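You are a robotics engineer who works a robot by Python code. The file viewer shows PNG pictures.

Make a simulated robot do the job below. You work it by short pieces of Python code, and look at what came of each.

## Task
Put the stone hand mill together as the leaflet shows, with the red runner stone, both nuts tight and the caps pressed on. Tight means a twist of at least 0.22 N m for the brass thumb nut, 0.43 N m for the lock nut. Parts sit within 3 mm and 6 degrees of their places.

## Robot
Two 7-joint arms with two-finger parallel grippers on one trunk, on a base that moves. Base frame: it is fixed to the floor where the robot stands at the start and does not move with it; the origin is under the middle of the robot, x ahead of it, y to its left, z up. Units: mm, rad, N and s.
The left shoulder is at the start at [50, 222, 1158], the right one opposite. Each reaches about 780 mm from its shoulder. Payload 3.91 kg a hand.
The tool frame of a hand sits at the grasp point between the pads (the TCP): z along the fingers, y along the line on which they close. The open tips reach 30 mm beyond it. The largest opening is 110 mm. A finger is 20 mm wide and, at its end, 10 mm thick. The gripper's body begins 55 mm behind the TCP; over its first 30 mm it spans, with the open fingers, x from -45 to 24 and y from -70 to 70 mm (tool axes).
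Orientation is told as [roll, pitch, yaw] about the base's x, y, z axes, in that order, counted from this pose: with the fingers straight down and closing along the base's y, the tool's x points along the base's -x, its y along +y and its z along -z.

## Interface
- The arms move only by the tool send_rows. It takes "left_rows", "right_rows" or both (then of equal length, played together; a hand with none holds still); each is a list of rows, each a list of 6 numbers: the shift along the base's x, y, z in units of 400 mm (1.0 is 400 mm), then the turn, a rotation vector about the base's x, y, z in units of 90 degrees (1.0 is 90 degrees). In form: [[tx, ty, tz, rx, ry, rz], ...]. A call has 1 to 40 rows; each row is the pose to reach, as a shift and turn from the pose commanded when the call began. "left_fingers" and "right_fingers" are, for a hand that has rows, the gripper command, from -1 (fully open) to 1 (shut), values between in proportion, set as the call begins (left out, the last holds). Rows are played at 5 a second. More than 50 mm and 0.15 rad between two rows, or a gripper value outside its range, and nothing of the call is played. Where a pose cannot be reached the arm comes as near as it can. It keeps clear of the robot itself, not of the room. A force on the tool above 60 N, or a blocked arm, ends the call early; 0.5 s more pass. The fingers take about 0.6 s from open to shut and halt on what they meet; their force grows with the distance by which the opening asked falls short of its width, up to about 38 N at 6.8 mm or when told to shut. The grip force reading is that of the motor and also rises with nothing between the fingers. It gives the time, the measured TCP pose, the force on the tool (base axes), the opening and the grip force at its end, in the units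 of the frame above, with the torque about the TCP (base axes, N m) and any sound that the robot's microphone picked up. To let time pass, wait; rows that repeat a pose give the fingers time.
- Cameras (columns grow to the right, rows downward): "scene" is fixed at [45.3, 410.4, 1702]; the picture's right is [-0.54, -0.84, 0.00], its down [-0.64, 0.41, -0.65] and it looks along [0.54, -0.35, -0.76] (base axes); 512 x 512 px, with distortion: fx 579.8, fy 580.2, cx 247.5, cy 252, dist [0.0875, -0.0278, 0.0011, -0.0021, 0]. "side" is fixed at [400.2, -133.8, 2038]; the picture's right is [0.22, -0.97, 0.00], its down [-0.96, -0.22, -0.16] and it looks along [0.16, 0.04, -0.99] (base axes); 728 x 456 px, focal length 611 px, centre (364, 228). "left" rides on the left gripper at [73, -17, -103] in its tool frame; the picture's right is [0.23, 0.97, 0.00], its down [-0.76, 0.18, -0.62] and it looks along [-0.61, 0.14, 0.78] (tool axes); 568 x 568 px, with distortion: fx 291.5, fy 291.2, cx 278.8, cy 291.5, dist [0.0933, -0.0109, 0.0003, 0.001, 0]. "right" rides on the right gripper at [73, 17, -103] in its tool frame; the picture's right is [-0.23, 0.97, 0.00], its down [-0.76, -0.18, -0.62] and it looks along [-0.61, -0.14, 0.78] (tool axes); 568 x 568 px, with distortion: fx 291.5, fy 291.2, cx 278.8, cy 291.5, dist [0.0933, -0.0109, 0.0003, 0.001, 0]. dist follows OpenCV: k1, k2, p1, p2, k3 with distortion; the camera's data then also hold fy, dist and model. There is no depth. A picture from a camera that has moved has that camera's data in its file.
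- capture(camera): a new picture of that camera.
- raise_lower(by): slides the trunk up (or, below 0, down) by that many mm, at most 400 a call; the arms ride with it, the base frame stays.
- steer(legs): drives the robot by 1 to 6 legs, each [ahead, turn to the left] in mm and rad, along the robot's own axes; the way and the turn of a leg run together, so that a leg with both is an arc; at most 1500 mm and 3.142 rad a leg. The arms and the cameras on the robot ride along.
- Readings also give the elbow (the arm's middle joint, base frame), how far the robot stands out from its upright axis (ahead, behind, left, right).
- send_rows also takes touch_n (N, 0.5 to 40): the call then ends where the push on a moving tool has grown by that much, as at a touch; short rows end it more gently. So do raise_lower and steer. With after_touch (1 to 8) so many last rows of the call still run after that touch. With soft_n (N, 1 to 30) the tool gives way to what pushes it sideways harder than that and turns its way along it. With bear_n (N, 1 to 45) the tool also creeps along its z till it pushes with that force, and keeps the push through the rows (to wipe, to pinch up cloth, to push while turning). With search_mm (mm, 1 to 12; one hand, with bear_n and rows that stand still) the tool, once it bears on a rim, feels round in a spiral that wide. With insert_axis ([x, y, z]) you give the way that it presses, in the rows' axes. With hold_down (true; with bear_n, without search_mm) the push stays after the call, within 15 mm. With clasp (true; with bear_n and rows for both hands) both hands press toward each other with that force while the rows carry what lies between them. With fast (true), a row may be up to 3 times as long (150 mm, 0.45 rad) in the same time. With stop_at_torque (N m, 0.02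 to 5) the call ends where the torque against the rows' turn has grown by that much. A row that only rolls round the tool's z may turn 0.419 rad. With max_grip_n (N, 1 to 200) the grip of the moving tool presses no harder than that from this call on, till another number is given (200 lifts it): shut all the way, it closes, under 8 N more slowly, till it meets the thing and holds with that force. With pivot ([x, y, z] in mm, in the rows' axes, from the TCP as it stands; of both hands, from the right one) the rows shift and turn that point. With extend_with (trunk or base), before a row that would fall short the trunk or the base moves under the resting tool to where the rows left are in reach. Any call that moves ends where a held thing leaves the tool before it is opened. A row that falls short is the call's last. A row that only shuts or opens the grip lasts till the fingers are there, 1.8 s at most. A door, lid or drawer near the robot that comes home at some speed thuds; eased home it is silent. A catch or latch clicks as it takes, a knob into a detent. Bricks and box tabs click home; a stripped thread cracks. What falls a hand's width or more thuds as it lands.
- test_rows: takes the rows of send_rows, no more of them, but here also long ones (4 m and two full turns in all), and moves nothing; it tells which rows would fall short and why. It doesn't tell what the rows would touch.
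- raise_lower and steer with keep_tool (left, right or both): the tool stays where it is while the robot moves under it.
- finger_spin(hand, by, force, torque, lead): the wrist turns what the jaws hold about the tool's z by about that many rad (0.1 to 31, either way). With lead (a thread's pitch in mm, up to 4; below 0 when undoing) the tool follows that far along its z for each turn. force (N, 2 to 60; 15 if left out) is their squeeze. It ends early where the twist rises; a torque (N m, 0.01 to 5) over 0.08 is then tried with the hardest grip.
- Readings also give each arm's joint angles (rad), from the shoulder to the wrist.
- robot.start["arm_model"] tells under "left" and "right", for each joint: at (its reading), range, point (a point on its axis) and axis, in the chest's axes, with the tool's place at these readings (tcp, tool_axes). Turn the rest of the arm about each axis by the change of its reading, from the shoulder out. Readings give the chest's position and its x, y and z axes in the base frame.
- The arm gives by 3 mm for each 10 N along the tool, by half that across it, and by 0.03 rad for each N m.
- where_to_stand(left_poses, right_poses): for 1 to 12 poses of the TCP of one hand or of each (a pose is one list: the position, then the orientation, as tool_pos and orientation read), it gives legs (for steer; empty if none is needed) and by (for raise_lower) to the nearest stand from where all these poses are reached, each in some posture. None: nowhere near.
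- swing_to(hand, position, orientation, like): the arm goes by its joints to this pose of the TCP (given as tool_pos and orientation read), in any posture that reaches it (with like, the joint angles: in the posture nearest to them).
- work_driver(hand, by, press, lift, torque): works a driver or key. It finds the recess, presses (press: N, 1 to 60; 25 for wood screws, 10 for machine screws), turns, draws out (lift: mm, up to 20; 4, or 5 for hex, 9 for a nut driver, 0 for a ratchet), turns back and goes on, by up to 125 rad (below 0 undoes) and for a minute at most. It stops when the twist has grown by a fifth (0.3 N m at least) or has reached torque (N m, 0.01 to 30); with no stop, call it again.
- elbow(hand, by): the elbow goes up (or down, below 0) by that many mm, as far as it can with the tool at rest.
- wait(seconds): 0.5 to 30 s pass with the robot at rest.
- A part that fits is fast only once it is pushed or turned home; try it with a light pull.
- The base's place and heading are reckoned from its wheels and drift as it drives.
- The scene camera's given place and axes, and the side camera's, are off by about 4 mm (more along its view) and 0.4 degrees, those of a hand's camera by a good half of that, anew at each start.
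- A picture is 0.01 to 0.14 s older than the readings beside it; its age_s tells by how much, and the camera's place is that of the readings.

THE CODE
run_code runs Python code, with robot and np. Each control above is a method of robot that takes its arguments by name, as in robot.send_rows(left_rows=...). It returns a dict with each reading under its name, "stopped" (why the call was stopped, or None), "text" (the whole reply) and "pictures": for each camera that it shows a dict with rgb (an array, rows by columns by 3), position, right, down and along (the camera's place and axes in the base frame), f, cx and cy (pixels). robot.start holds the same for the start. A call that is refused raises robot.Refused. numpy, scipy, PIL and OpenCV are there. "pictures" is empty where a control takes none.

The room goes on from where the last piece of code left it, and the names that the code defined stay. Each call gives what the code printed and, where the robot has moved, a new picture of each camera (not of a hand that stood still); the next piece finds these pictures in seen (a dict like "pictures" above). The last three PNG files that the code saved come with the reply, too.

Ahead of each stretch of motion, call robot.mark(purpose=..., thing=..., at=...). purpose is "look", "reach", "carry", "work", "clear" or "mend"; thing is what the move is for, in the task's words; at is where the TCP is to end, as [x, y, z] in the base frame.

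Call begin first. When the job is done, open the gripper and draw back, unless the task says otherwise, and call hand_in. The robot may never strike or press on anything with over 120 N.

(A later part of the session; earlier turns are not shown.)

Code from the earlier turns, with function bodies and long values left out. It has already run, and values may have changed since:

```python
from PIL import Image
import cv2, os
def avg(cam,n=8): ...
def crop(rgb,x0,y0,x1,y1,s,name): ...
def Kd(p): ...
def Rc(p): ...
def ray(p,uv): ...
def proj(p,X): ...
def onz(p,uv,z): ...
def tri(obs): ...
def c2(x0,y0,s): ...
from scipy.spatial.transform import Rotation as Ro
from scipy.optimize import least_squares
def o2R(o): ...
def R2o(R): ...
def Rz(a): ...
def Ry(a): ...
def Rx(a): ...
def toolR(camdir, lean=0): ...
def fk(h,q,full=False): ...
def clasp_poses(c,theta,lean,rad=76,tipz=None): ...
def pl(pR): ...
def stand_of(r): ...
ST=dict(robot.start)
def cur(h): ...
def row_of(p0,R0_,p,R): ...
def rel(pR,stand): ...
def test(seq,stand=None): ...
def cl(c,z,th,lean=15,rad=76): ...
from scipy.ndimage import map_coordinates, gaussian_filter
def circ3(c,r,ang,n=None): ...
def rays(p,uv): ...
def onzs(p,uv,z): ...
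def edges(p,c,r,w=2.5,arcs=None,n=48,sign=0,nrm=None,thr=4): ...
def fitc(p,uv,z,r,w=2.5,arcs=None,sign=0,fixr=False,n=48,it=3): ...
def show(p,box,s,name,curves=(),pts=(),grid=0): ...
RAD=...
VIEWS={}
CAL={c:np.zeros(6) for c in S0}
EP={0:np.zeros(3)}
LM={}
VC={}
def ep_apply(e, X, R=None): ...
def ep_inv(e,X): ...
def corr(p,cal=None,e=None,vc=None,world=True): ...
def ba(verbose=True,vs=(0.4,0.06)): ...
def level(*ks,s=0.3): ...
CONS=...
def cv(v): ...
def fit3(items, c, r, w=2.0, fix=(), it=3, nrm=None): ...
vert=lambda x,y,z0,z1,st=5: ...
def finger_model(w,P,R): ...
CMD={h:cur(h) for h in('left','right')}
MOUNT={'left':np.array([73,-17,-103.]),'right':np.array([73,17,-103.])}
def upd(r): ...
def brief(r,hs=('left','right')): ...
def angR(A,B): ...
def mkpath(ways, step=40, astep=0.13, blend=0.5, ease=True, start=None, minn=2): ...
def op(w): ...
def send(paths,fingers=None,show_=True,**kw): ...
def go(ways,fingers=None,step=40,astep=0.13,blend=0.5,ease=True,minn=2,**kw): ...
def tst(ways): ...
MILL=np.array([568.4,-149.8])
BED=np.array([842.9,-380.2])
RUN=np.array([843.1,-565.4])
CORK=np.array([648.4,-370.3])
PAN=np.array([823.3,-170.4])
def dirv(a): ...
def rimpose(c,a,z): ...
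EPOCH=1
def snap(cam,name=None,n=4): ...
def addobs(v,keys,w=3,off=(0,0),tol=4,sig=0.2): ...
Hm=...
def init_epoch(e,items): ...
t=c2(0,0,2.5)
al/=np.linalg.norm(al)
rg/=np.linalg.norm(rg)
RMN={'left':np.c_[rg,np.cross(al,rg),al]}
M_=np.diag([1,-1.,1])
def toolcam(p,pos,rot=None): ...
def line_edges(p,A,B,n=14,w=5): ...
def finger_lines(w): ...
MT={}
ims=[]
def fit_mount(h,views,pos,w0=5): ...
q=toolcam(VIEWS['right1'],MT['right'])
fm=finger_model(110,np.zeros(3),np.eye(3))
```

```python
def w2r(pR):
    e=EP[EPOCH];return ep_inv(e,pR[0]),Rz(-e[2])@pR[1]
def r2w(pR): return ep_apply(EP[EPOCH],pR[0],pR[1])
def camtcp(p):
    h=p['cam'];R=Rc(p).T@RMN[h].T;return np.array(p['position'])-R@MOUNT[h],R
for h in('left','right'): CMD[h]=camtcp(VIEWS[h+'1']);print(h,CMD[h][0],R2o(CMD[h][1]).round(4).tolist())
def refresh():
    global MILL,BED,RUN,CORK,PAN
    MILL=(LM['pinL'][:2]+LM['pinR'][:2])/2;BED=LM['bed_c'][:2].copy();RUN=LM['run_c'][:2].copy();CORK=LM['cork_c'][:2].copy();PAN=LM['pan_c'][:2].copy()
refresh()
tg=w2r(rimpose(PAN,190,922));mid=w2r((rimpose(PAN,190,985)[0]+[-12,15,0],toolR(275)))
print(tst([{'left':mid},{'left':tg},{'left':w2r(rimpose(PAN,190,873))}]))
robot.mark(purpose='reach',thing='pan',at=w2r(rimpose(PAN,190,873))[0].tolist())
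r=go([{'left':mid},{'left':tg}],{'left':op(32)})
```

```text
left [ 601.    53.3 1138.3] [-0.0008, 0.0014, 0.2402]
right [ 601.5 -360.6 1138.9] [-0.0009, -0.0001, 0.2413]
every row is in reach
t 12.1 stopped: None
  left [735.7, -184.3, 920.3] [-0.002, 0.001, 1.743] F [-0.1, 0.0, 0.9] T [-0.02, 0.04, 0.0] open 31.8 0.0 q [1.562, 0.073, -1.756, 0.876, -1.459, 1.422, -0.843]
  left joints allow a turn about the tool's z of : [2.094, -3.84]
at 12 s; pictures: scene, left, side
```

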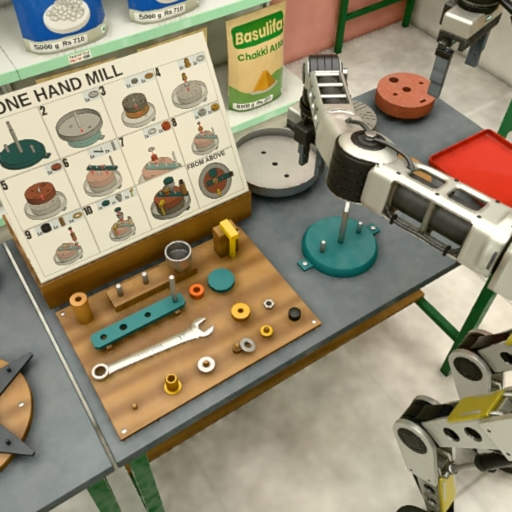

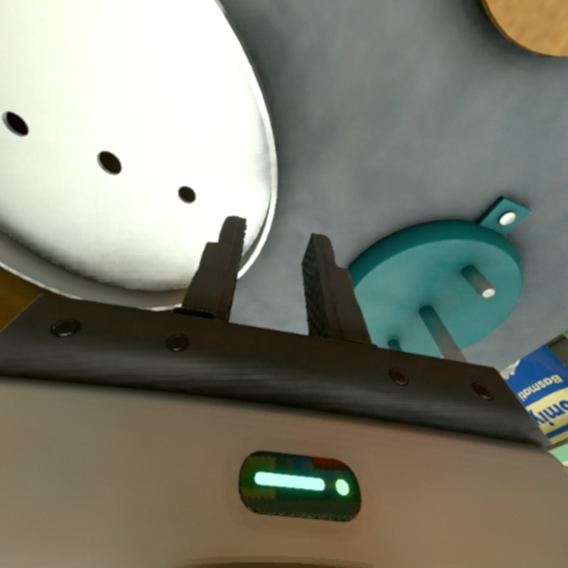

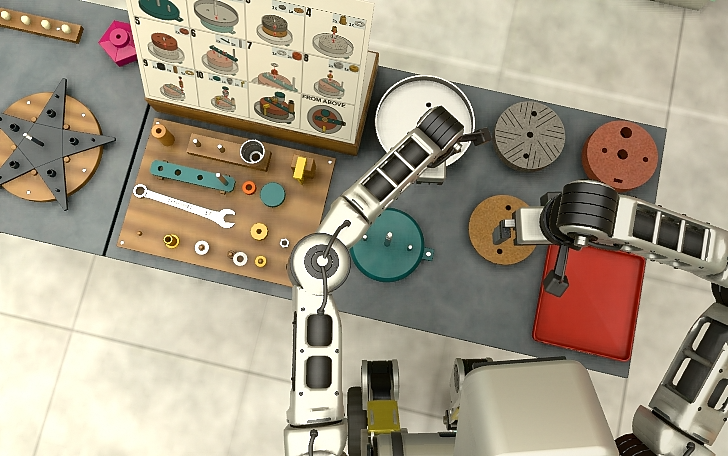

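```python
p=snap('left','left2')
print('cmd',CMD['left'][0],'cam-tcp',camtcp(p)[0],'read',p['tcp'],R2o(camtcp(p)[1]).round(4).tolist(),R2o(CMD['left'][1]).round(4).tolist(),ST['chest position'])
addobs('left2',['pan_c','pan_near','pan_far','pinR','scrR'],w=5,tol=8)
ba()
refresh()
def truetcp(v):
    p=cv(v) if isinstance(v,str) else v;h=p['cam'];R=Rc(p).T@(RMN[h]@Ro.from_rotvec(np.radians(CAL[h][3:])).as_matrix()).T
    return p['position']-R@MT[h],R
P_,R_=truetcp('left2');print('true tcp (world)',P_,'wanted',rimpose(PAN,190,922)[0],'radius',np.linalg.norm(P_[:2]-PAN),LM['pan_c'],LM['pinR'])
q=cv('left2')
print(fit3([(q,[(130,230)],-1),(cv('side0'),None,-1)],(*PAN,862),100,fix='xy'))
print(fit_mount('left',[VIEWS['left2']],MT['left']))
show(q,(0,0,568,400),2.5,'a.png',[circ3((*PAN,862),100,np.linspace(0,6.28,200)),circ3((*PAN,862),97,np.linspace(0,6.28,200))]+finger_model(32,P_,R_),pts=list(LM.values()))
p=snap('scene','scene2')
Image.fromarray(cv2.warpPerspective(p['rgb'],Hm,(1600,1200),flags=cv2.INTER_LANCZOS4)).save('c.png')
```

```text
cmd [ 738.1 -184.1  922. ] cam-tcp [ 736.8 -184.7  920.9] read [ 735.7 -184.3  920.3] [-0.0007, 0.0005, 1.7435] [0.0, 0.0, 1.7414] [197.5, -350.7, 1158.8]
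skip pan_far (np.float64(5.4), 0.07)
skip pinR (np.float64(1.6), 0.33)
left2 ['pan_c', 'pan_near', 'scrR']
side0 35 rms 0.07 max 0.29 sp_top []
scene0 28 rms 0.06 max 0.15 pin2 []
right0 12 rms 0.07 max 0.18 axletop [-0.0, 0.2, 0.31, -0.03, -0.02, 0.03]
left0 13 rms 0.06 max 0.21 board_scr4 [0.2, -0.21, -0.24, 0.04, 0.02, 0.04]
left1 18 rms 0.05 max 0.12 pin2 [-0.12, 0.21, 0.21, -0.04, -0.03, -0.04]
right1 15 rms 0.05 max 0.10 bed_near [-0.04, -0.2, -0.22, 0.03, 0.02, -0.03]
scene1 6 rms 0.06 max 0.11 board_scr4 []
left2 3 rms 0.02 max 0.02 pan_near [0.02, 0.06, -0.04, -0.0, 0.0, 0.0]
side [3.16, -2.56, -2.05, -0.23, 0.29, -0.14]
scene [2.33, 1.39, 5.74, -0.41, 0.38, 0.09]
left [2.45, 1.33, -3.56, -0.07, -0.18, 0.01]
right [-0.93, -0.12, 4.77, 0.01, -0.03, 0.03]
epoch 1 [-12.87, -5.02, 0.23]
true tcp (world) [ 724.6 -191.1  923.7] wanted [ 727.6 -188.3  922. ] radius 101.73929753579162 [ 824.4 -171.2  838.4] [ 569.2 -195.9  865.2]
(array([ 824.4, -171.2,  860. ,  100.2]), 0.1, 114)
left [  71.7  -14.6 -100.1] cam-frame offset [ 2.1 -0.4  3.5] [(14, -0.89), (14, -0.21), (14, -0.02), (13, -0.13), (14, -0.24), (14, -0.16)]
[  71.7  -14.6 -100.1]
at 12 s; pictures: a.png, c.png
```

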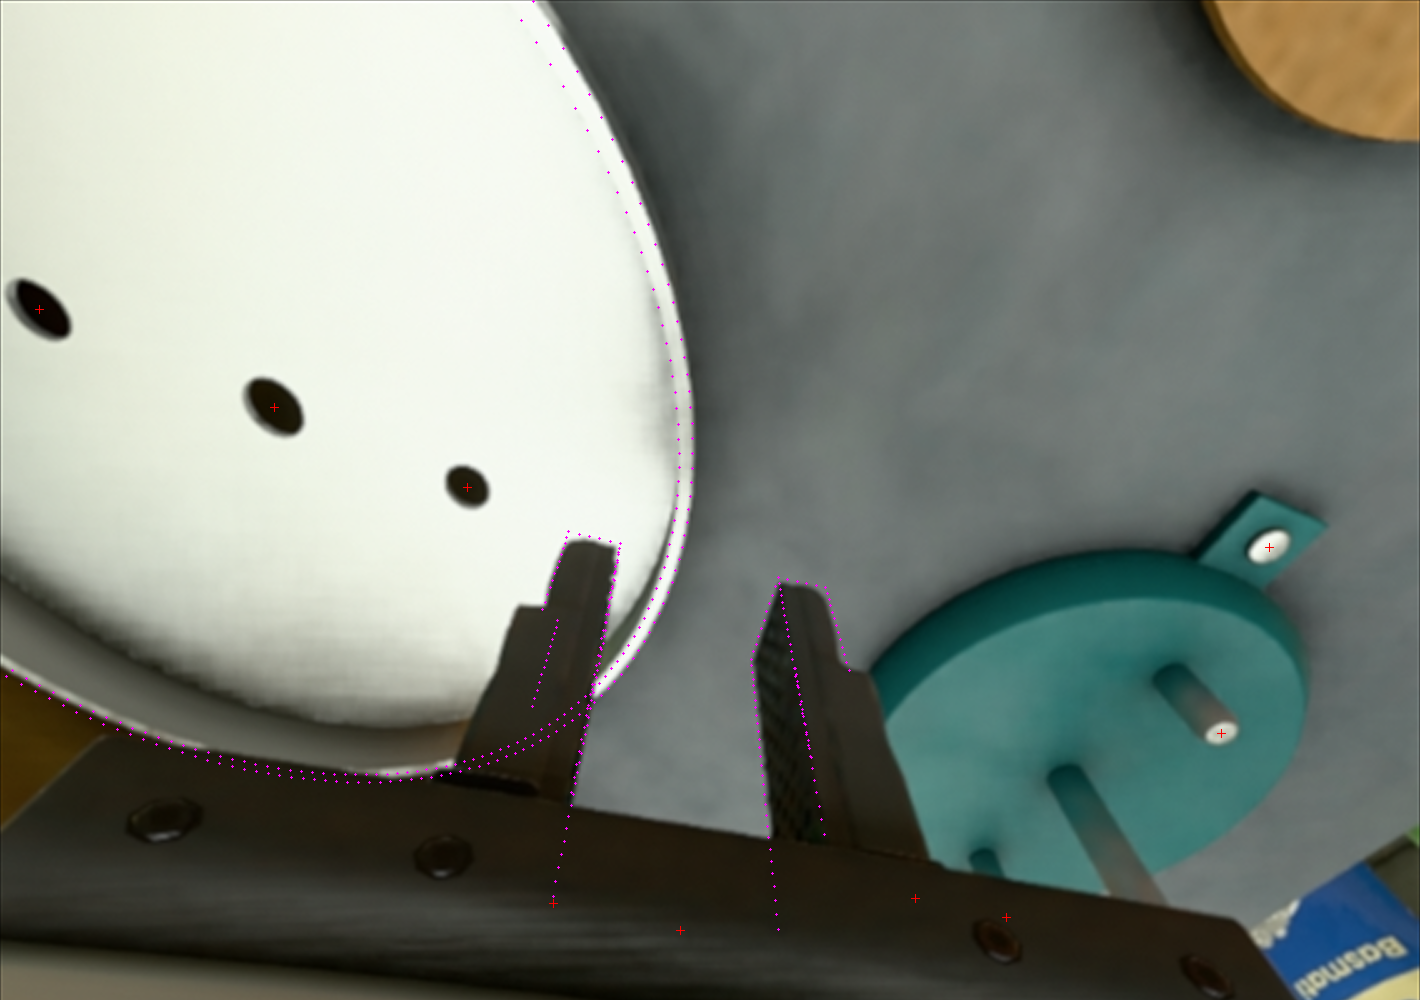

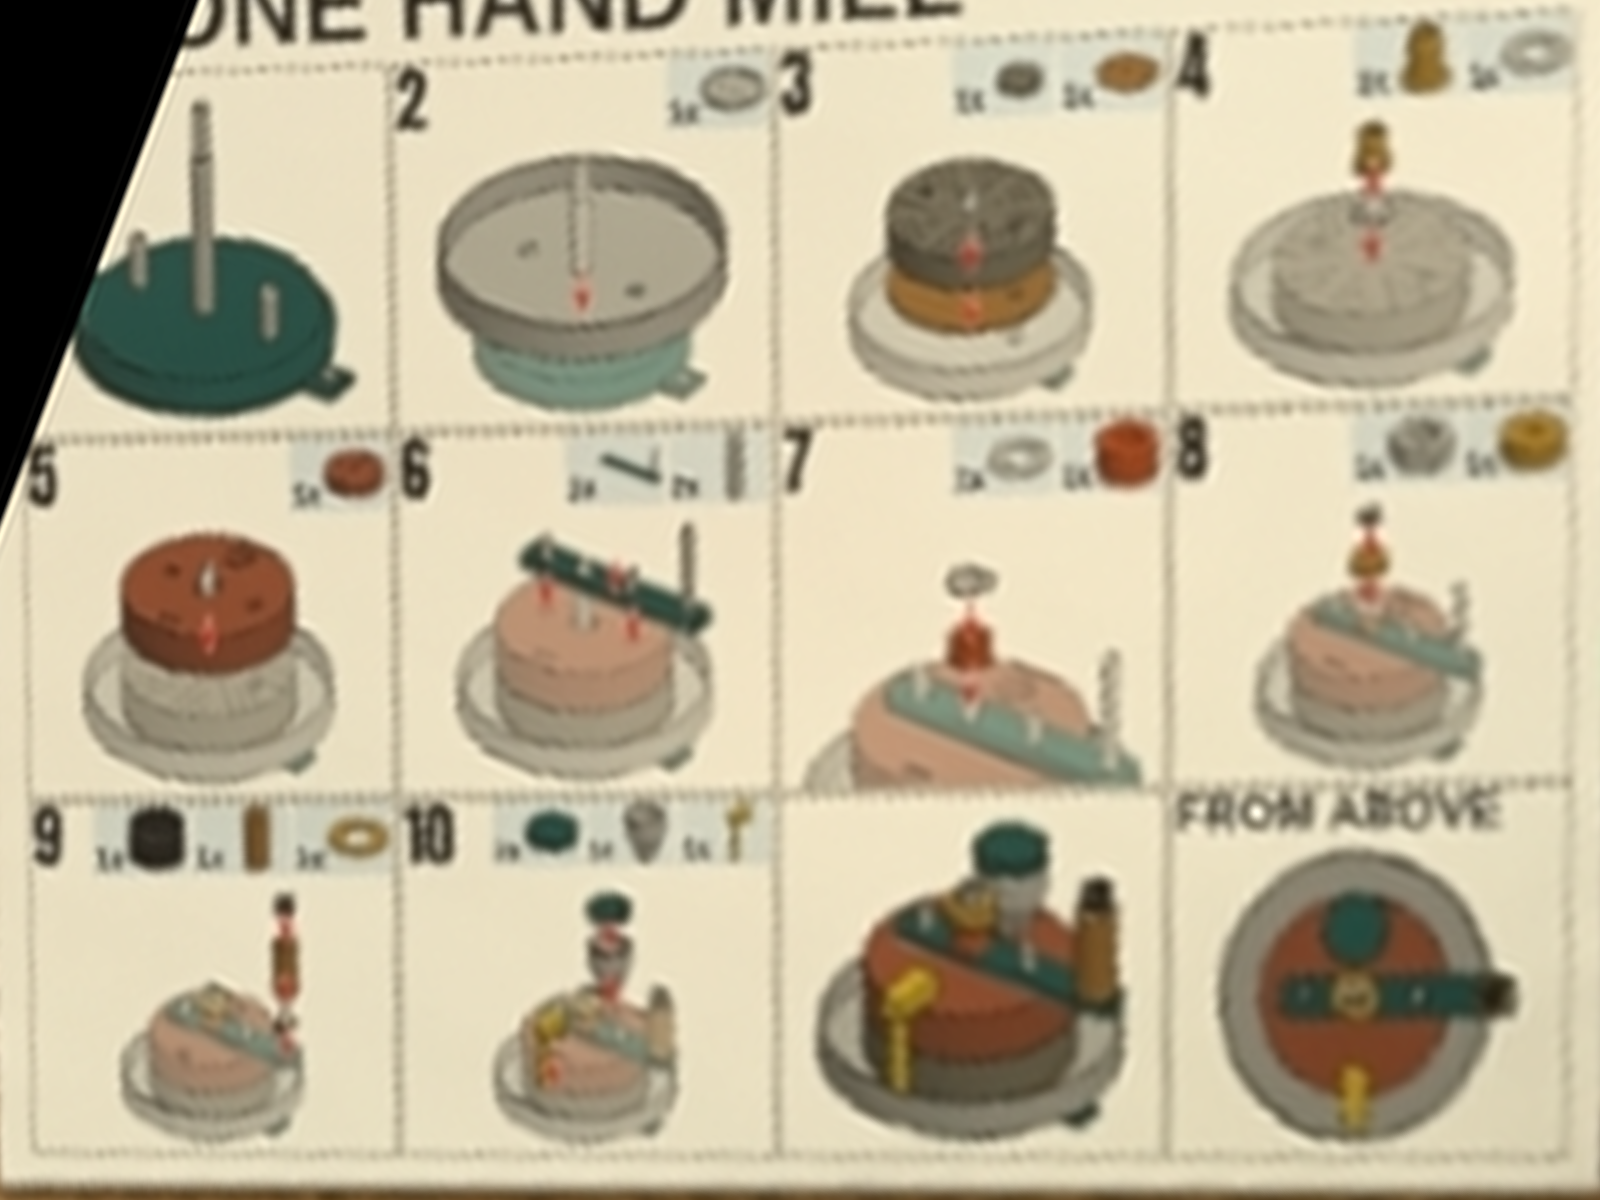

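```python
addobs('left2',['pan_far','pinR'],w=3,tol=4)
CONS+=[lambda L:(np.linalg.norm(L['pinL']-L['pinR'])-90)/0.1,lambda L:(np.linalg.norm(L['scrL']-L['scrR'])-170)/0.15,lambda L:(np.linalg.norm(L['board_scr']-L['board_scr3'])-364)/0.3,lambda L:(np.linalg.norm(L['board_scr']-L['board_scr2'])-254)/0.3]
ba();refresh()
for h in MT: MT[h]=MOUNT[h]+RMN[h]@CAL[h][:3]
P_,R_=truetcp('left2');print('true tcp',P_,LM['pan_c'],LM['pinR'],LM['sp_top'])
zf=LM['pan_c'][2]
def corrected(h,v,tgt):
    # command that brings the true TCP (as seen in view v) to the world pose tgt
    P_,R_=truetcp(v);c0,Rc0=VIEWS[v]['cmd'];Q=Rz(-EP[EPOCH][2])
    return c0+Q@(np.array(tgt[0])-P_),Q@tgt[1]
tg=corrected('left','left2',rimpose(PAN,190,zf+34.5));print(tg[0])
pre=(tg[0]+[0,0,22],tg[1])
r=go([{'left':pre}],show_=False)
r=go([{'left':tg}],touch_n=4)
```

```text
left2 ['pan_far', 'pinR']
side0 35 rms 0.07 max 0.28 sp_top []
scene0 28 rms 0.07 max 0.15 pin2 []
right0 12 rms 0.07 max 0.17 axletop [0.04, 0.21, 0.28, -0.03, -0.02, 0.03]
left0 13 rms 0.06 max 0.20 board_scr4 [0.17, -0.25, -0.23, 0.05, 0.01, 0.03]
left1 18 rms 0.05 max 0.13 scrL [-0.13, 0.14, 0.31, -0.04, -0.04, -0.04]
right1 15 rms 0.06 max 0.11 pinL [-0.05, -0.2, -0.19, 0.03, 0.02, -0.03]
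scene1 6 rms 0.06 max 0.12 board_scr4 []
left2 5 rms 0.03 max 0.05 pan_c [0.04, 0.18, -0.14, -0.01, 0.01, 0.01]
side [2.77, -2.73, 0.14, -0.22, 0.28, -0.13]
scene [2.4, 0.86, 7.75, -0.42, 0.36, 0.11]
left [1.98, 1.74, -3.37, -0.09, -0.16, 0.03]
right [-0.33, 0.18, 5.24, 0.0, -0.0, 0.06]
epoch 1 [-13.24, -4.5, 0.23]
true tcp [ 723.6 -188.5  921.2] [ 823.9 -170.3  839.4] [ 569.3 -194.9  866. ] [ 569.4 -149.5  958.5]
[ 741.5 -183.   874.7]
t 14.5 stopped: None
  left [740.0, -181.8, 874.1] [0.0, -0.001, 1.742] F [0.9, -0.4, 0.8] T [-0.02, -0.03, -0.01] open 31.8 0.0 q [1.473, 0.026, -1.778, 0.768, -1.489, 1.351, -0.897]
  left joints allow a turn about the tool's z of : [2.094, -3.84]
at 14 s; pictures: scene, left, side
```

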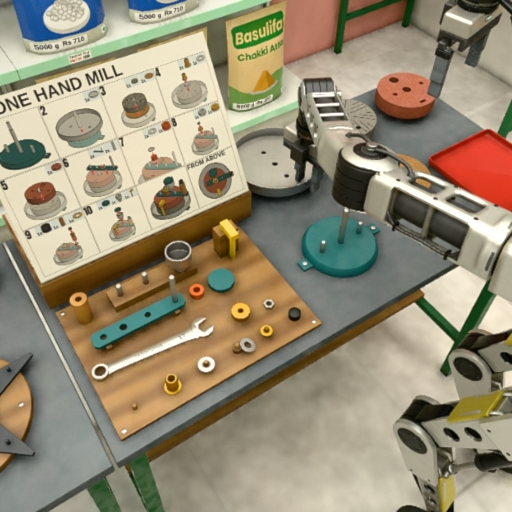

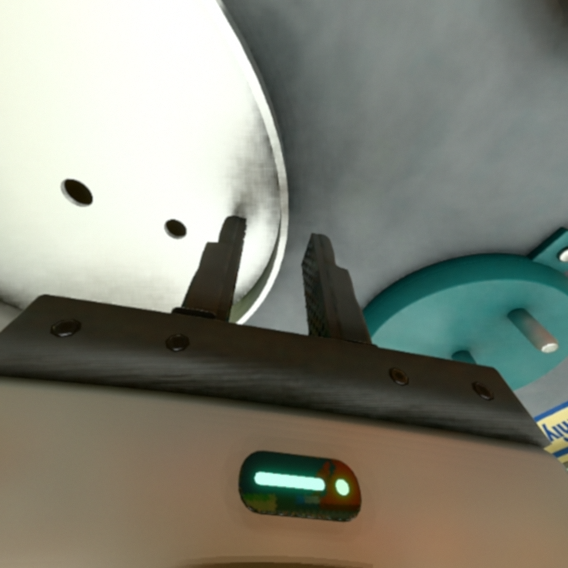

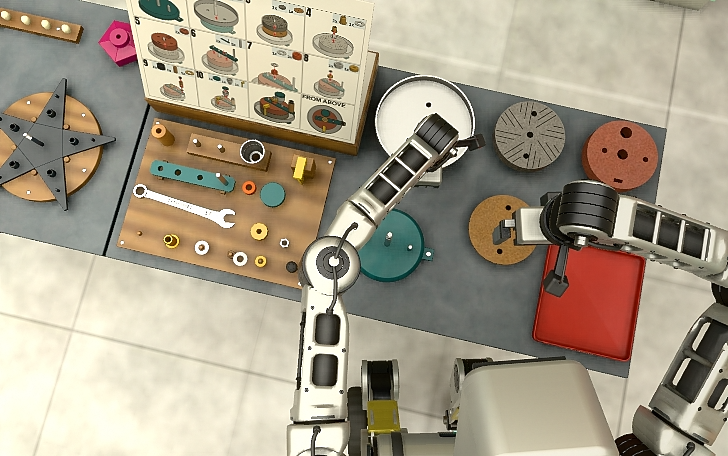

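```python
p=snap('left','left3');addobs('left3',['pan_c','pan_near','pinR'],w=3)
def hold(hs,fingers,n=1,**kw): return send({h:[CMD[h]]*n for h in hs},fingers,**kw)
r=hold(['left'],{'left':1.0})
p=snap('left','left4')
robot.mark(purpose='carry',thing='pan',at=w2r(rimpose(MILL,100,878))[0].tolist())
c=CMD['left']
r=go([{'left':(c[0]+[0,0,35],c[1])}],step=15)
```

```text
left3 ['pan_c', 'pan_near', 'pinR']
t 15.0 stopped: None
  left [741.9, -182.9, 874.9] [-0.001, 0.0, 1.739] F [0.9, -1.0, 0.5] T [0.03, 0.01, -0.14] open 1.8 38.1 q [1.473, 0.026, -1.778, 0.768, -1.487, 1.353, -0.899]
  left_mean force : [0.03, -0.6, 0.5]
  right_mean force : [-0.09, 0.0, -0.05]
  left joints allow a turn about the tool's z of : [2.094, -3.84]
t 16.1 stopped: None
  left [739.5, -181.6, 909.3] [0.007, 0.003, 1.742] F [0.2, 0.5, -3.4] T [-0.06, 0.36, 0.04] open 1.8 37.9 q [1.534, 0.047, -1.754, 0.813, -1.463, 1.417, -0.881]
  left joints allow a turn about the tool's z of : [2.094, -3.84]
at 16 s; pictures: scene, left, side
```

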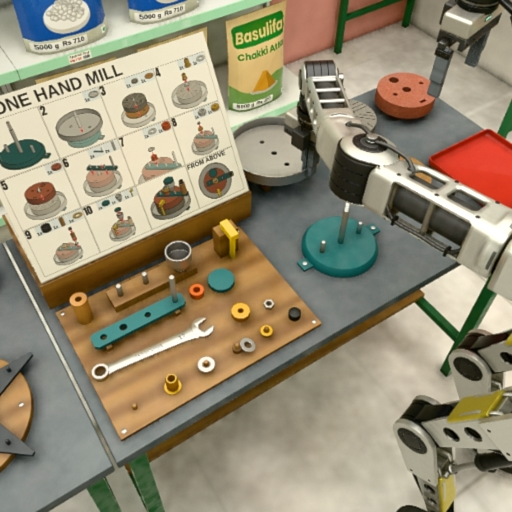

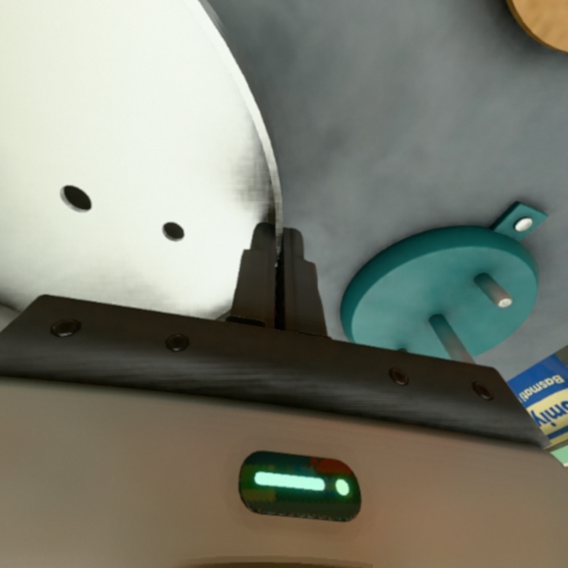

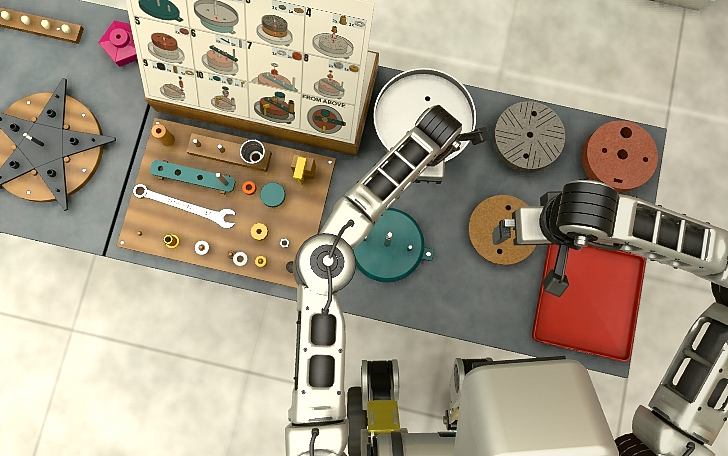

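```python
def rigid(model,items,pose,it=3,w=3,prior=None,verbose=True):
    # model: name->(centre,radius); items: (picture,name,arcs,sign); pose=(p,R)
    P0,R0_=np.array(pose[0],float),pose[1];x=np.zeros(6)
    def PR(x): return P0+x[:3],Ro.from_rotvec(np.radians(x[3:])).as_matrix()@R0_
    for k in range(it):
        P_,R_=PR(x);E=[]
        for p,nm,arcs,sg in items:
            c,r=model[nm];e=edges(p,P_+R_@np.array(c,float),r,w if k==0 else min(w,1.8),arcs,32 if r<20 else 120,sg,R_[:,2])
            if len(e)>3: E.append((p,nm,rays(p,e)))
        def f(x,det=False):
            P_,R_=PR(x);o=[]
            for p,nm,v in E:
                c,r=model[nm];C=P_+R_@np.array(c,float);n=R_[:,2];t=((C-p['position'])@n)/(v@n);X=p['position']+v*t[:,None]
                d=X-C;dn=np.linalg.norm(d,axis=1);u=d/dn[:,None]
                k_=np.linalg.norm(np.cross(v,np.cross(n,u)),axis=1)
                res=(dn-r)*np.abs(v@n)/k_/(t/p['f'])
                if r<20 and len(res)>20: res=res-np.median(res)
                o.append(res)
            if det: return o
            return np.concatenate(o+[x/np.array(prior or [30,30,30,10,10,10])*0.3])
        s=least_squares(f,x,loss='cauchy',f_scale=0.3);x=s.x
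    if verbose: print(' | '.join(f"{p['cam']}:{nm} {len(o)} {np.median(np.abs(o)):.2f}" for (p,nm,v),o in zip(E,f(x,True))))
    return PR(x)
def eul(R): return Ro.from_matrix(R).as_euler('xyz',degrees=True).round(2).tolist()
PANM={'c':((0,0,0),6),'a':((45,0,0),5.2),'b':((-45,0,0),5.2),'rim':((0,0,22),100)}
def live(*cams): return [corr(snap(c)) for c in cams]
l,s_,n_,r_=live('left','side','scene','right')
P0=LM['pan_c']+[0,0,32]
pose=rigid(PANM,[(l,'c',None,1),(l,'b',None,1),(s_,'a',None,1),(n_,'c',None,1),(n_,'a',None,1),(n_,'b',None,1),(s_,'rim',[(-70,120)],-1),(l,'rim',[(195,240)],-1),(r_,'rim',[(230,330)],-1)],(P0,Ry(1.5)),w=4)
print(pose[0],eul(pose[1]))
def drawm(model,pose): return [circ3(pose[0]+pose[1]@np.array(c,float),r,np.linspace(0,6.28,16 if r<20 else 120),pose[1][:,2]) for c,r in model.values()]
im=[show(l,(0,0,350,350),2,None,drawm(PANM,pose)),show(s_,(360,50,500,190),5,None,drawm(PANM,pose)),show(n_,(210,90,350,230),5,None,drawm(PANM,pose)),show(r_,(320,220,460,360),5,None,drawm(PANM,pose))]
Image.fromarray(np.vstack([np.hstack(im[:2]),np.hstack(im[2:])])).save('a.png')
```

```text
left:c 27 0.34 | left:b 32 0.09 | side:a 32 0.11 | scene:c 32 0.07 | scene:a 32 0.09 | scene:b 32 0.05 | side:rim 63 0.11 | left:rim 15 0.12 | right:rim 26 0.10
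[ 823.7 -166.3  872.7] [0.43, 1.49, 1.76]
at 16 s; pictures: a.png
```

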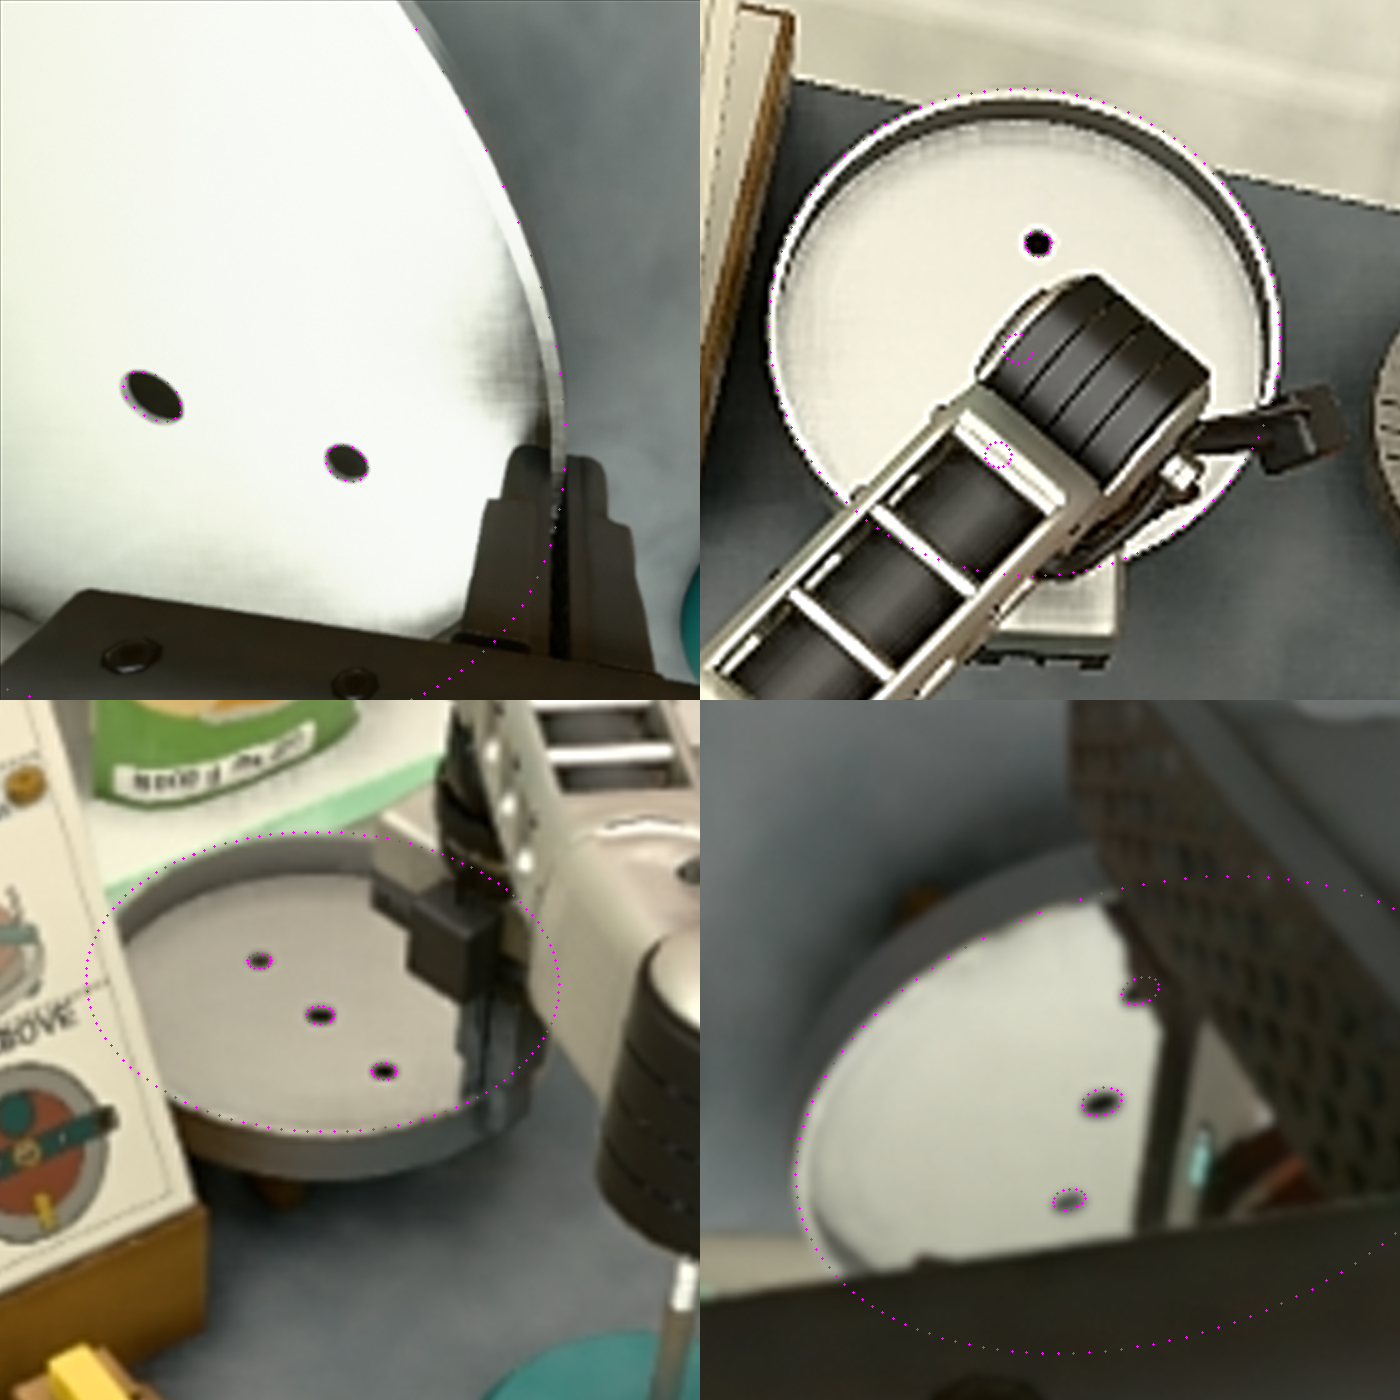

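```python
def via(hs,now,tgt,base=None):
    # commanded hand poses that move a held thing from world pose now to world pose tgt
    Q=tgt[1]@now[1].T;out={}
    for h in hs:
        p,R=r2w((base or CMD)[h]);out[h]=w2r((np.array(tgt[0])+Q@(p-now[0]),Q@R))
    return out
PINYAW=np.degrees(np.arctan2(*(LM['pinL']-LM['pinR'])[[1,0]]))-90;print(PINYAW,MILL,LM['sp_top'])
ZS=LM['sp_top'][2]
ways=[via(['left'],pose,t_) for t_ in [((812,-175,950),Rz(0)),((775,-175,985),Rz(-18)),((700,-165,992),Rz(-45)),((620,-155,990),Rz(-75)),((*MILL,ZS+14),Rz(-90+PINYAW))]]
print(tst(ways+[via(['left'],pose,((*MILL,842),Rz(-90)))]))
r=go(ways,step=32,astep=0.11)
```

```text
-0.016143408490080446 [ 569.3 -149.9] [ 569.4 -149.5  958.5]
every row is in reach
t 20.3 stopped: None
  left [565.6, -46.9, 1005.3] [-0.025, 0.009, 0.144] F [0.2, 0.2, -3.0] T [0.35, 0.03, 0.02] open 2.1 38.5 q [1.693, 0.881, -1.602, 1.857, -1.456, 1.597, -2.262]
  left joints allow a turn about the tool's z of : [0.698, -5.236]
at 20 s; pictures: scene, left, side
```

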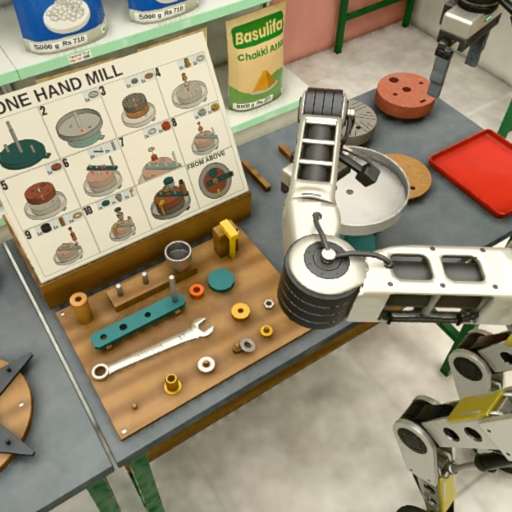

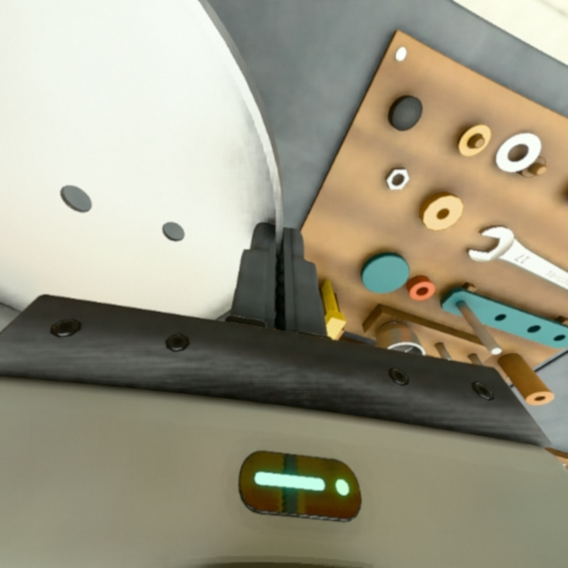

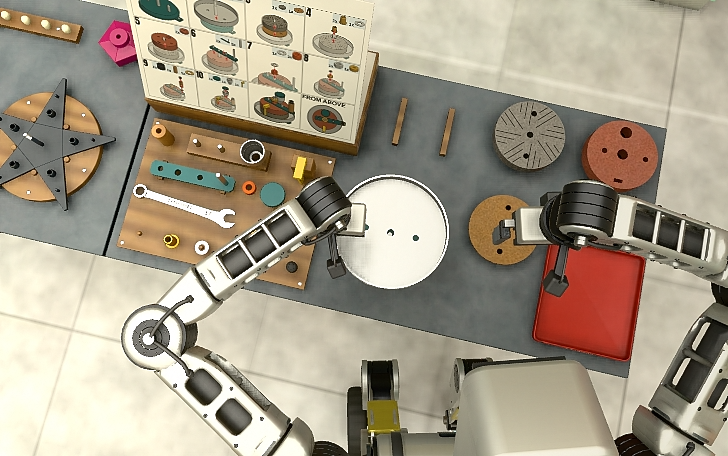

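```python
snap('left','left5');addobs('left5',['board_scr','hexnut','thumb','brasswash','lid','orange','barh3','barh2','axletop','handle'],w=3)
ba();refresh();ZS=LM['sp_top'][2]
l=cv('left5');s_,n_,r_=live('side','scene','right')
def panfit(guess,l,s_,n_,r_):
    return rigid(PANM,[(l,'c',None,0),(l,'b',None,0),(s_,'a',None,1),(s_,'rim',[(-200,50)],-1),(n_,'rim',[(-120,10)],-1),(l,'rim',[(105,150)],-1),(r_,'rim',[(-180,0)],0),(r_,'a',None,0)],guess,w=4)
pose=panfit(((*MILL,ZS+14),Rz(-90)),l,s_,n_,r_)
print(pose[0],eul(pose[1]),MILL,ZS)
im=[show(l,(0,0,350,350),2,None,drawm(PANM,pose)),show(s_,(320,160,460,300),5,None,drawm(PANM,pose),pts=[LM['sp_top']]),show(n_,(290,120,430,260),5,None,drawm(PANM,pose)),show(r_,(288,0,568,280),2.5,None,drawm(PANM,pose))]
Image.fromarray(np.vstack([np.hstack(im[:2]),np.hstack(im[2:])])).save('a.png')
```

```text
left5 ['board_scr', 'hexnut', 'thumb', 'brasswash', 'lid', 'orange', 'barh3', 'barh2', 'axletop', 'handle']
side0 35 rms 0.07 max 0.28 sp_top []
scene0 28 rms 0.07 max 0.16 axletop []
right0 12 rms 0.07 max 0.19 axletop [0.06, 0.3, 0.36, -0.04, -0.03, 0.04]
left0 13 rms 0.06 max 0.21 board_scr4 [0.19, -0.35, -0.32, 0.06, 0.02, 0.04]
left1 18 rms 0.06 max 0.15 scrL [0.03, -0.16, 0.04, 0.01, -0.02, -0.04]
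right1 15 rms 0.06 max 0.12 pinL [-0.05, -0.32, -0.28, 0.04, 0.02, -0.03]
scene1 6 rms 0.06 max 0.11 board_scr4 []
left2 5 rms 0.05 max 0.09 pan_c [0.11, 0.09, -0.04, -0.01, 0.02, 0.0]
left3 3 rms 0.03 max 0.05 pan_near [-0.05, -0.05, 0.06, 0.0, -0.0, 0.01]
left5 10 rms 0.04 max 0.10 hexnut [-0.17, 0.57, 0.2, -0.07, -0.02, -0.01]
side [2.54, -3.03, 0.11, -0.25, 0.27, -0.04]
scene [0.97, 0.89, 7.43, -0.43, 0.42, 0.18]
left [2.58, 2.41, -2.93, -0.07, -0.22, 0.12]
right [0.39, -0.35, 4.85, 0.02, -0.06, 0.12]
epoch 1 [-12.97, -4.73, 0.23]
left:c 28 0.40 | left:b 32 0.05 | side:a 32 0.15 | side:rim 83 0.25 | scene:rim 36 0.22 | left:rim 15 0.69 | right:rim 27 0.41 | right:a 32 0.24
[ 570.8 -149.7  971.9] [0.13, -1.0, -89.12] [ 568.9 -149.5] 958.5348118979311
at 20 s; pictures: a.png
```

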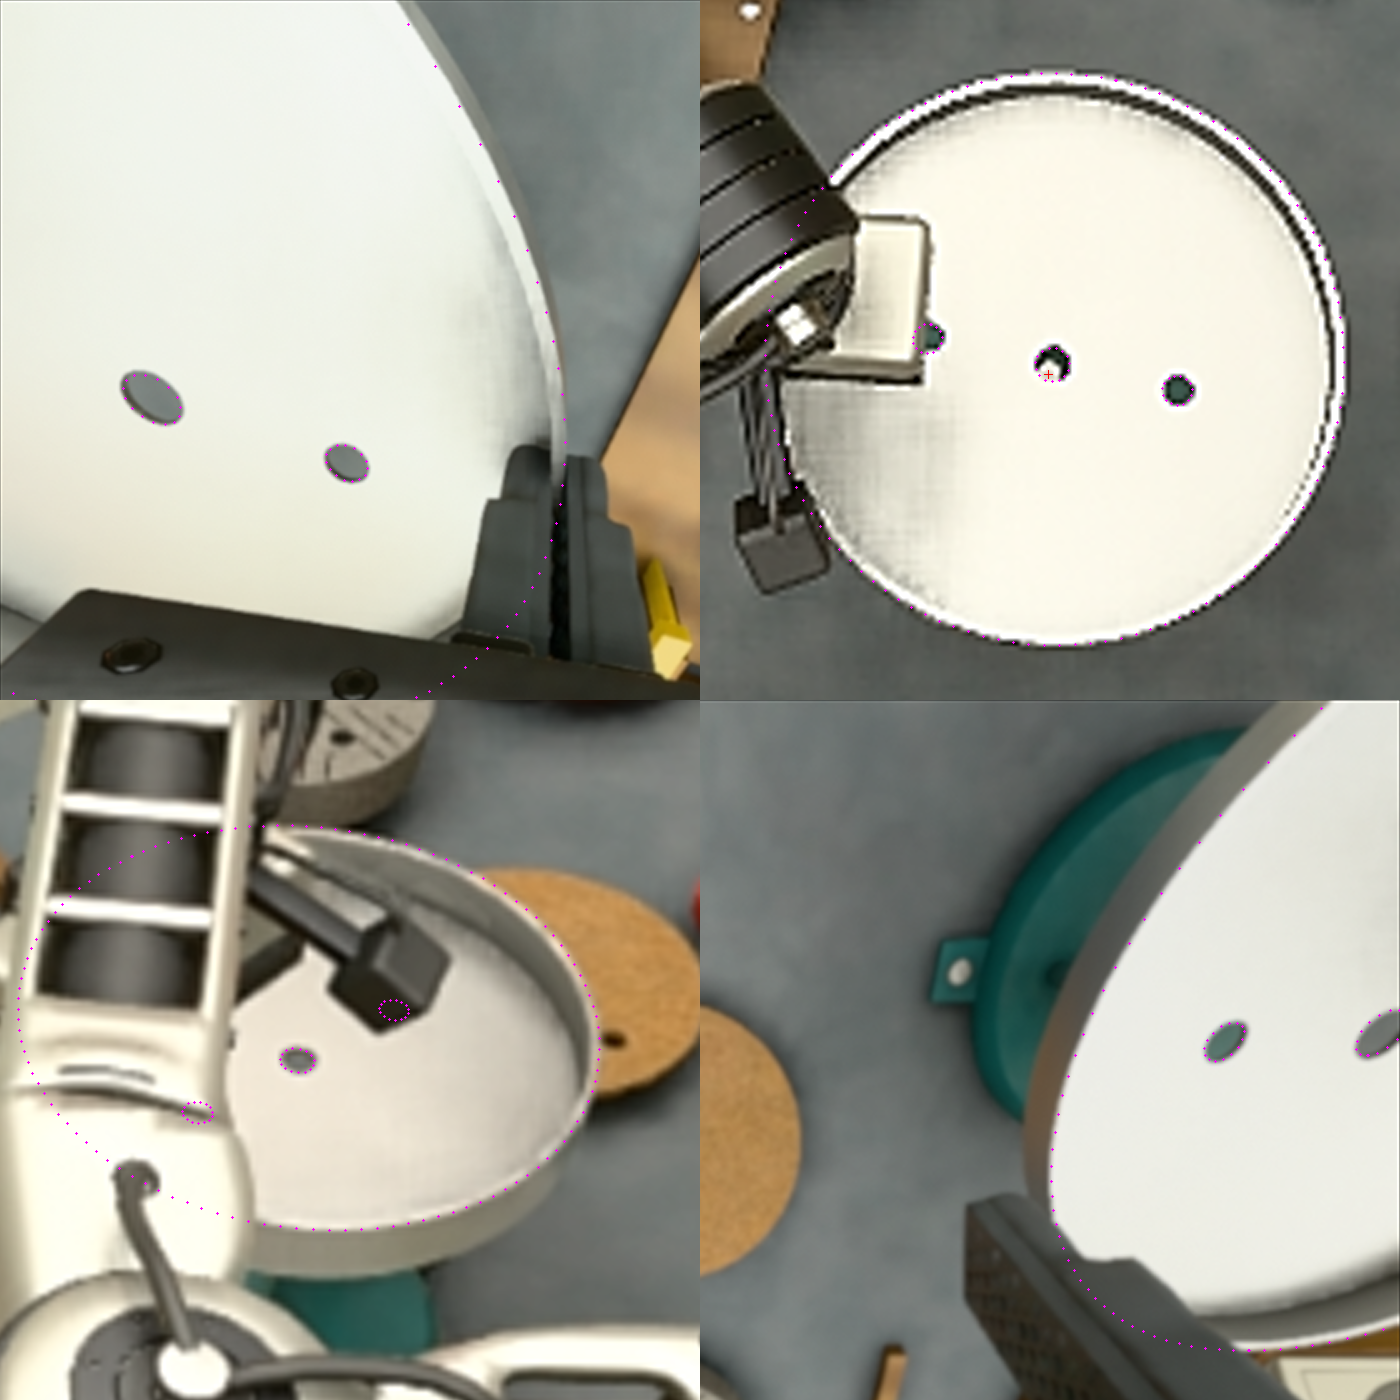

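```python
vcr=VC['right1']
r_=corr(snap('right'),vc=vcr)
pose=rigid(PANM,[(l,'c',None,0),(l,'b',None,0),(s_,'a',None,1),(n_,'c',None,0),(s_,'rim',[(-200,50)],-1),(n_,'rim',[(-120,10)],-1),(r_,'rim',[(-180,0)],0),(r_,'a',None,0)],pose,w=2)
print(pose[0],eul(pose[1]))
base=dict(CMD);Rt=Rz(-90+PINYAW)@Ry(-0.3)
r=go([via(['left'],pose,((*MILL,ZS+9),Rt),base),via(['left'],pose,((*MILL,ZS-8),Rt),base)],step=8,touch_n=3,blend=0.2)
if not r['stopped']:
    r=go([via(['left'],pose,((*MILL,876),Rt),base)],step=14)
```

```text
left:c 30 0.25 | left:b 32 0.14 | side:a 32 0.18 | scene:c 32 0.17 | side:rim 83 0.20 | scene:rim 36 0.24 | right:rim 27 0.10 | right:a 29 0.51
[ 570.9 -149.9  971.4] [0.1, -1.06, -89.39]
t 21.6 stopped: None
  left [564.1, -47.0, 987.0] [-0.009, 0.008, 0.131] F [0.6, -0.6, -4.4] T [0.32, 0.05, 0.0] open 2.1 37.8 q [1.662, 0.878, -1.621, 1.869, -1.499, 1.571, -2.26]
  left joints allow a turn about the tool's z of : [0.698, -5.236]
t 23.5 stopped: None
  left [564.4, -48.0, 912.5] [-0.01, 0.006, 0.137] F [1.9, 0.0, -3.3] T [0.3, -0.06, 0.21] open 2.2 38.4 q [1.531, 0.869, -1.709, 1.857, -1.634, 1.414, -2.251]
  left joints allow a turn about the tool's z of : [0.698, -5.236]
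at 23 s; pictures: scene, left, side
```

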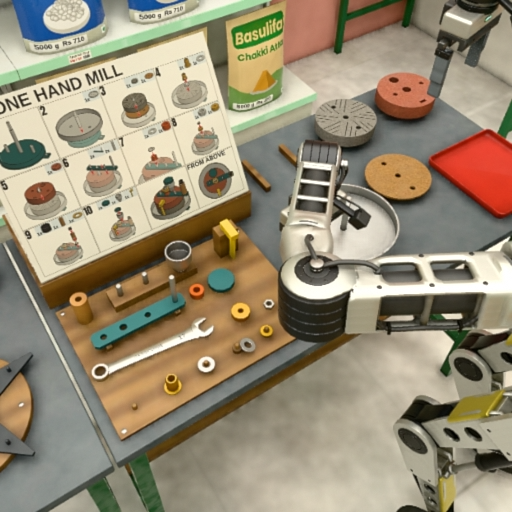

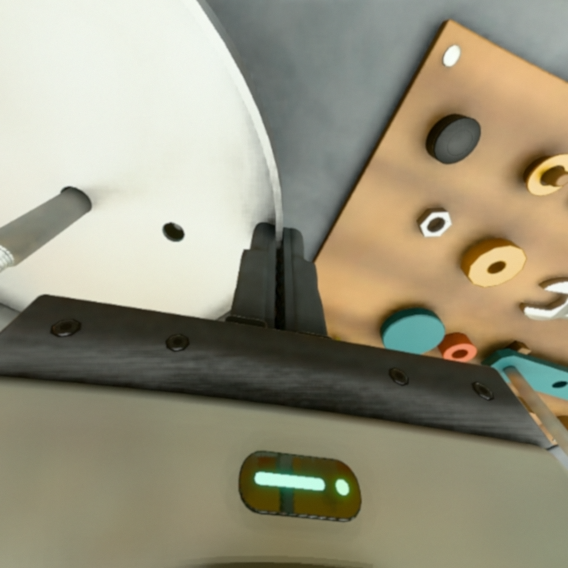

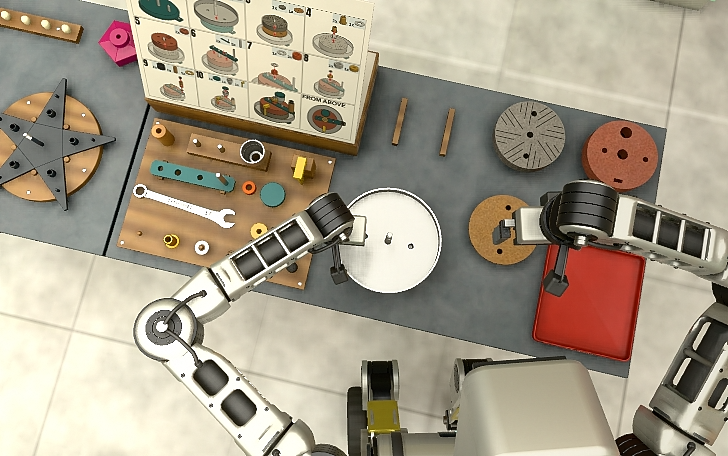

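```python
snap('left','left6');addobs('left6',['board_scr','hexnut','thumb','lid','orange'],w=3);ba(False);refresh()
l=cv('left6');s_,n_=live('side','scene');r_=corr(snap('right'),vc=VC['right1'])
pose=rigid(PANM,[(l,'b',None,0),(s_,'rim',[(-200,50)],-1),(n_,'rim',[(-120,10)],-1),(r_,'rim',[(-180,0)],0),(r_,'a',None,0)],((*MILL,876),Rz(-90)),w=3)
print(pose[0],eul(pose[1]),MILL)
im=[show(s_,(360,210,430,280),10,None,drawm(PANM,pose),pts=[LM['pinR']]),show(r_,(388,20,568,200),3.89,None,drawm(PANM,pose))]
Image.fromarray(np.hstack([im[0],im[1][:700]])).save('a.png')
```

```text
left6 ['board_scr', 'hexnut', 'thumb', 'lid', 'orange']
left:b 32 0.05 | side:rim 83 0.16 | scene:rim 32 0.14 | right:rim 41 0.14 | right:a 31 0.25
[ 568.4 -149.9  877.9] [-0.17, -0.01, -89.44] [ 568.9 -149.6]
at 23 s; pictures: a.png
```

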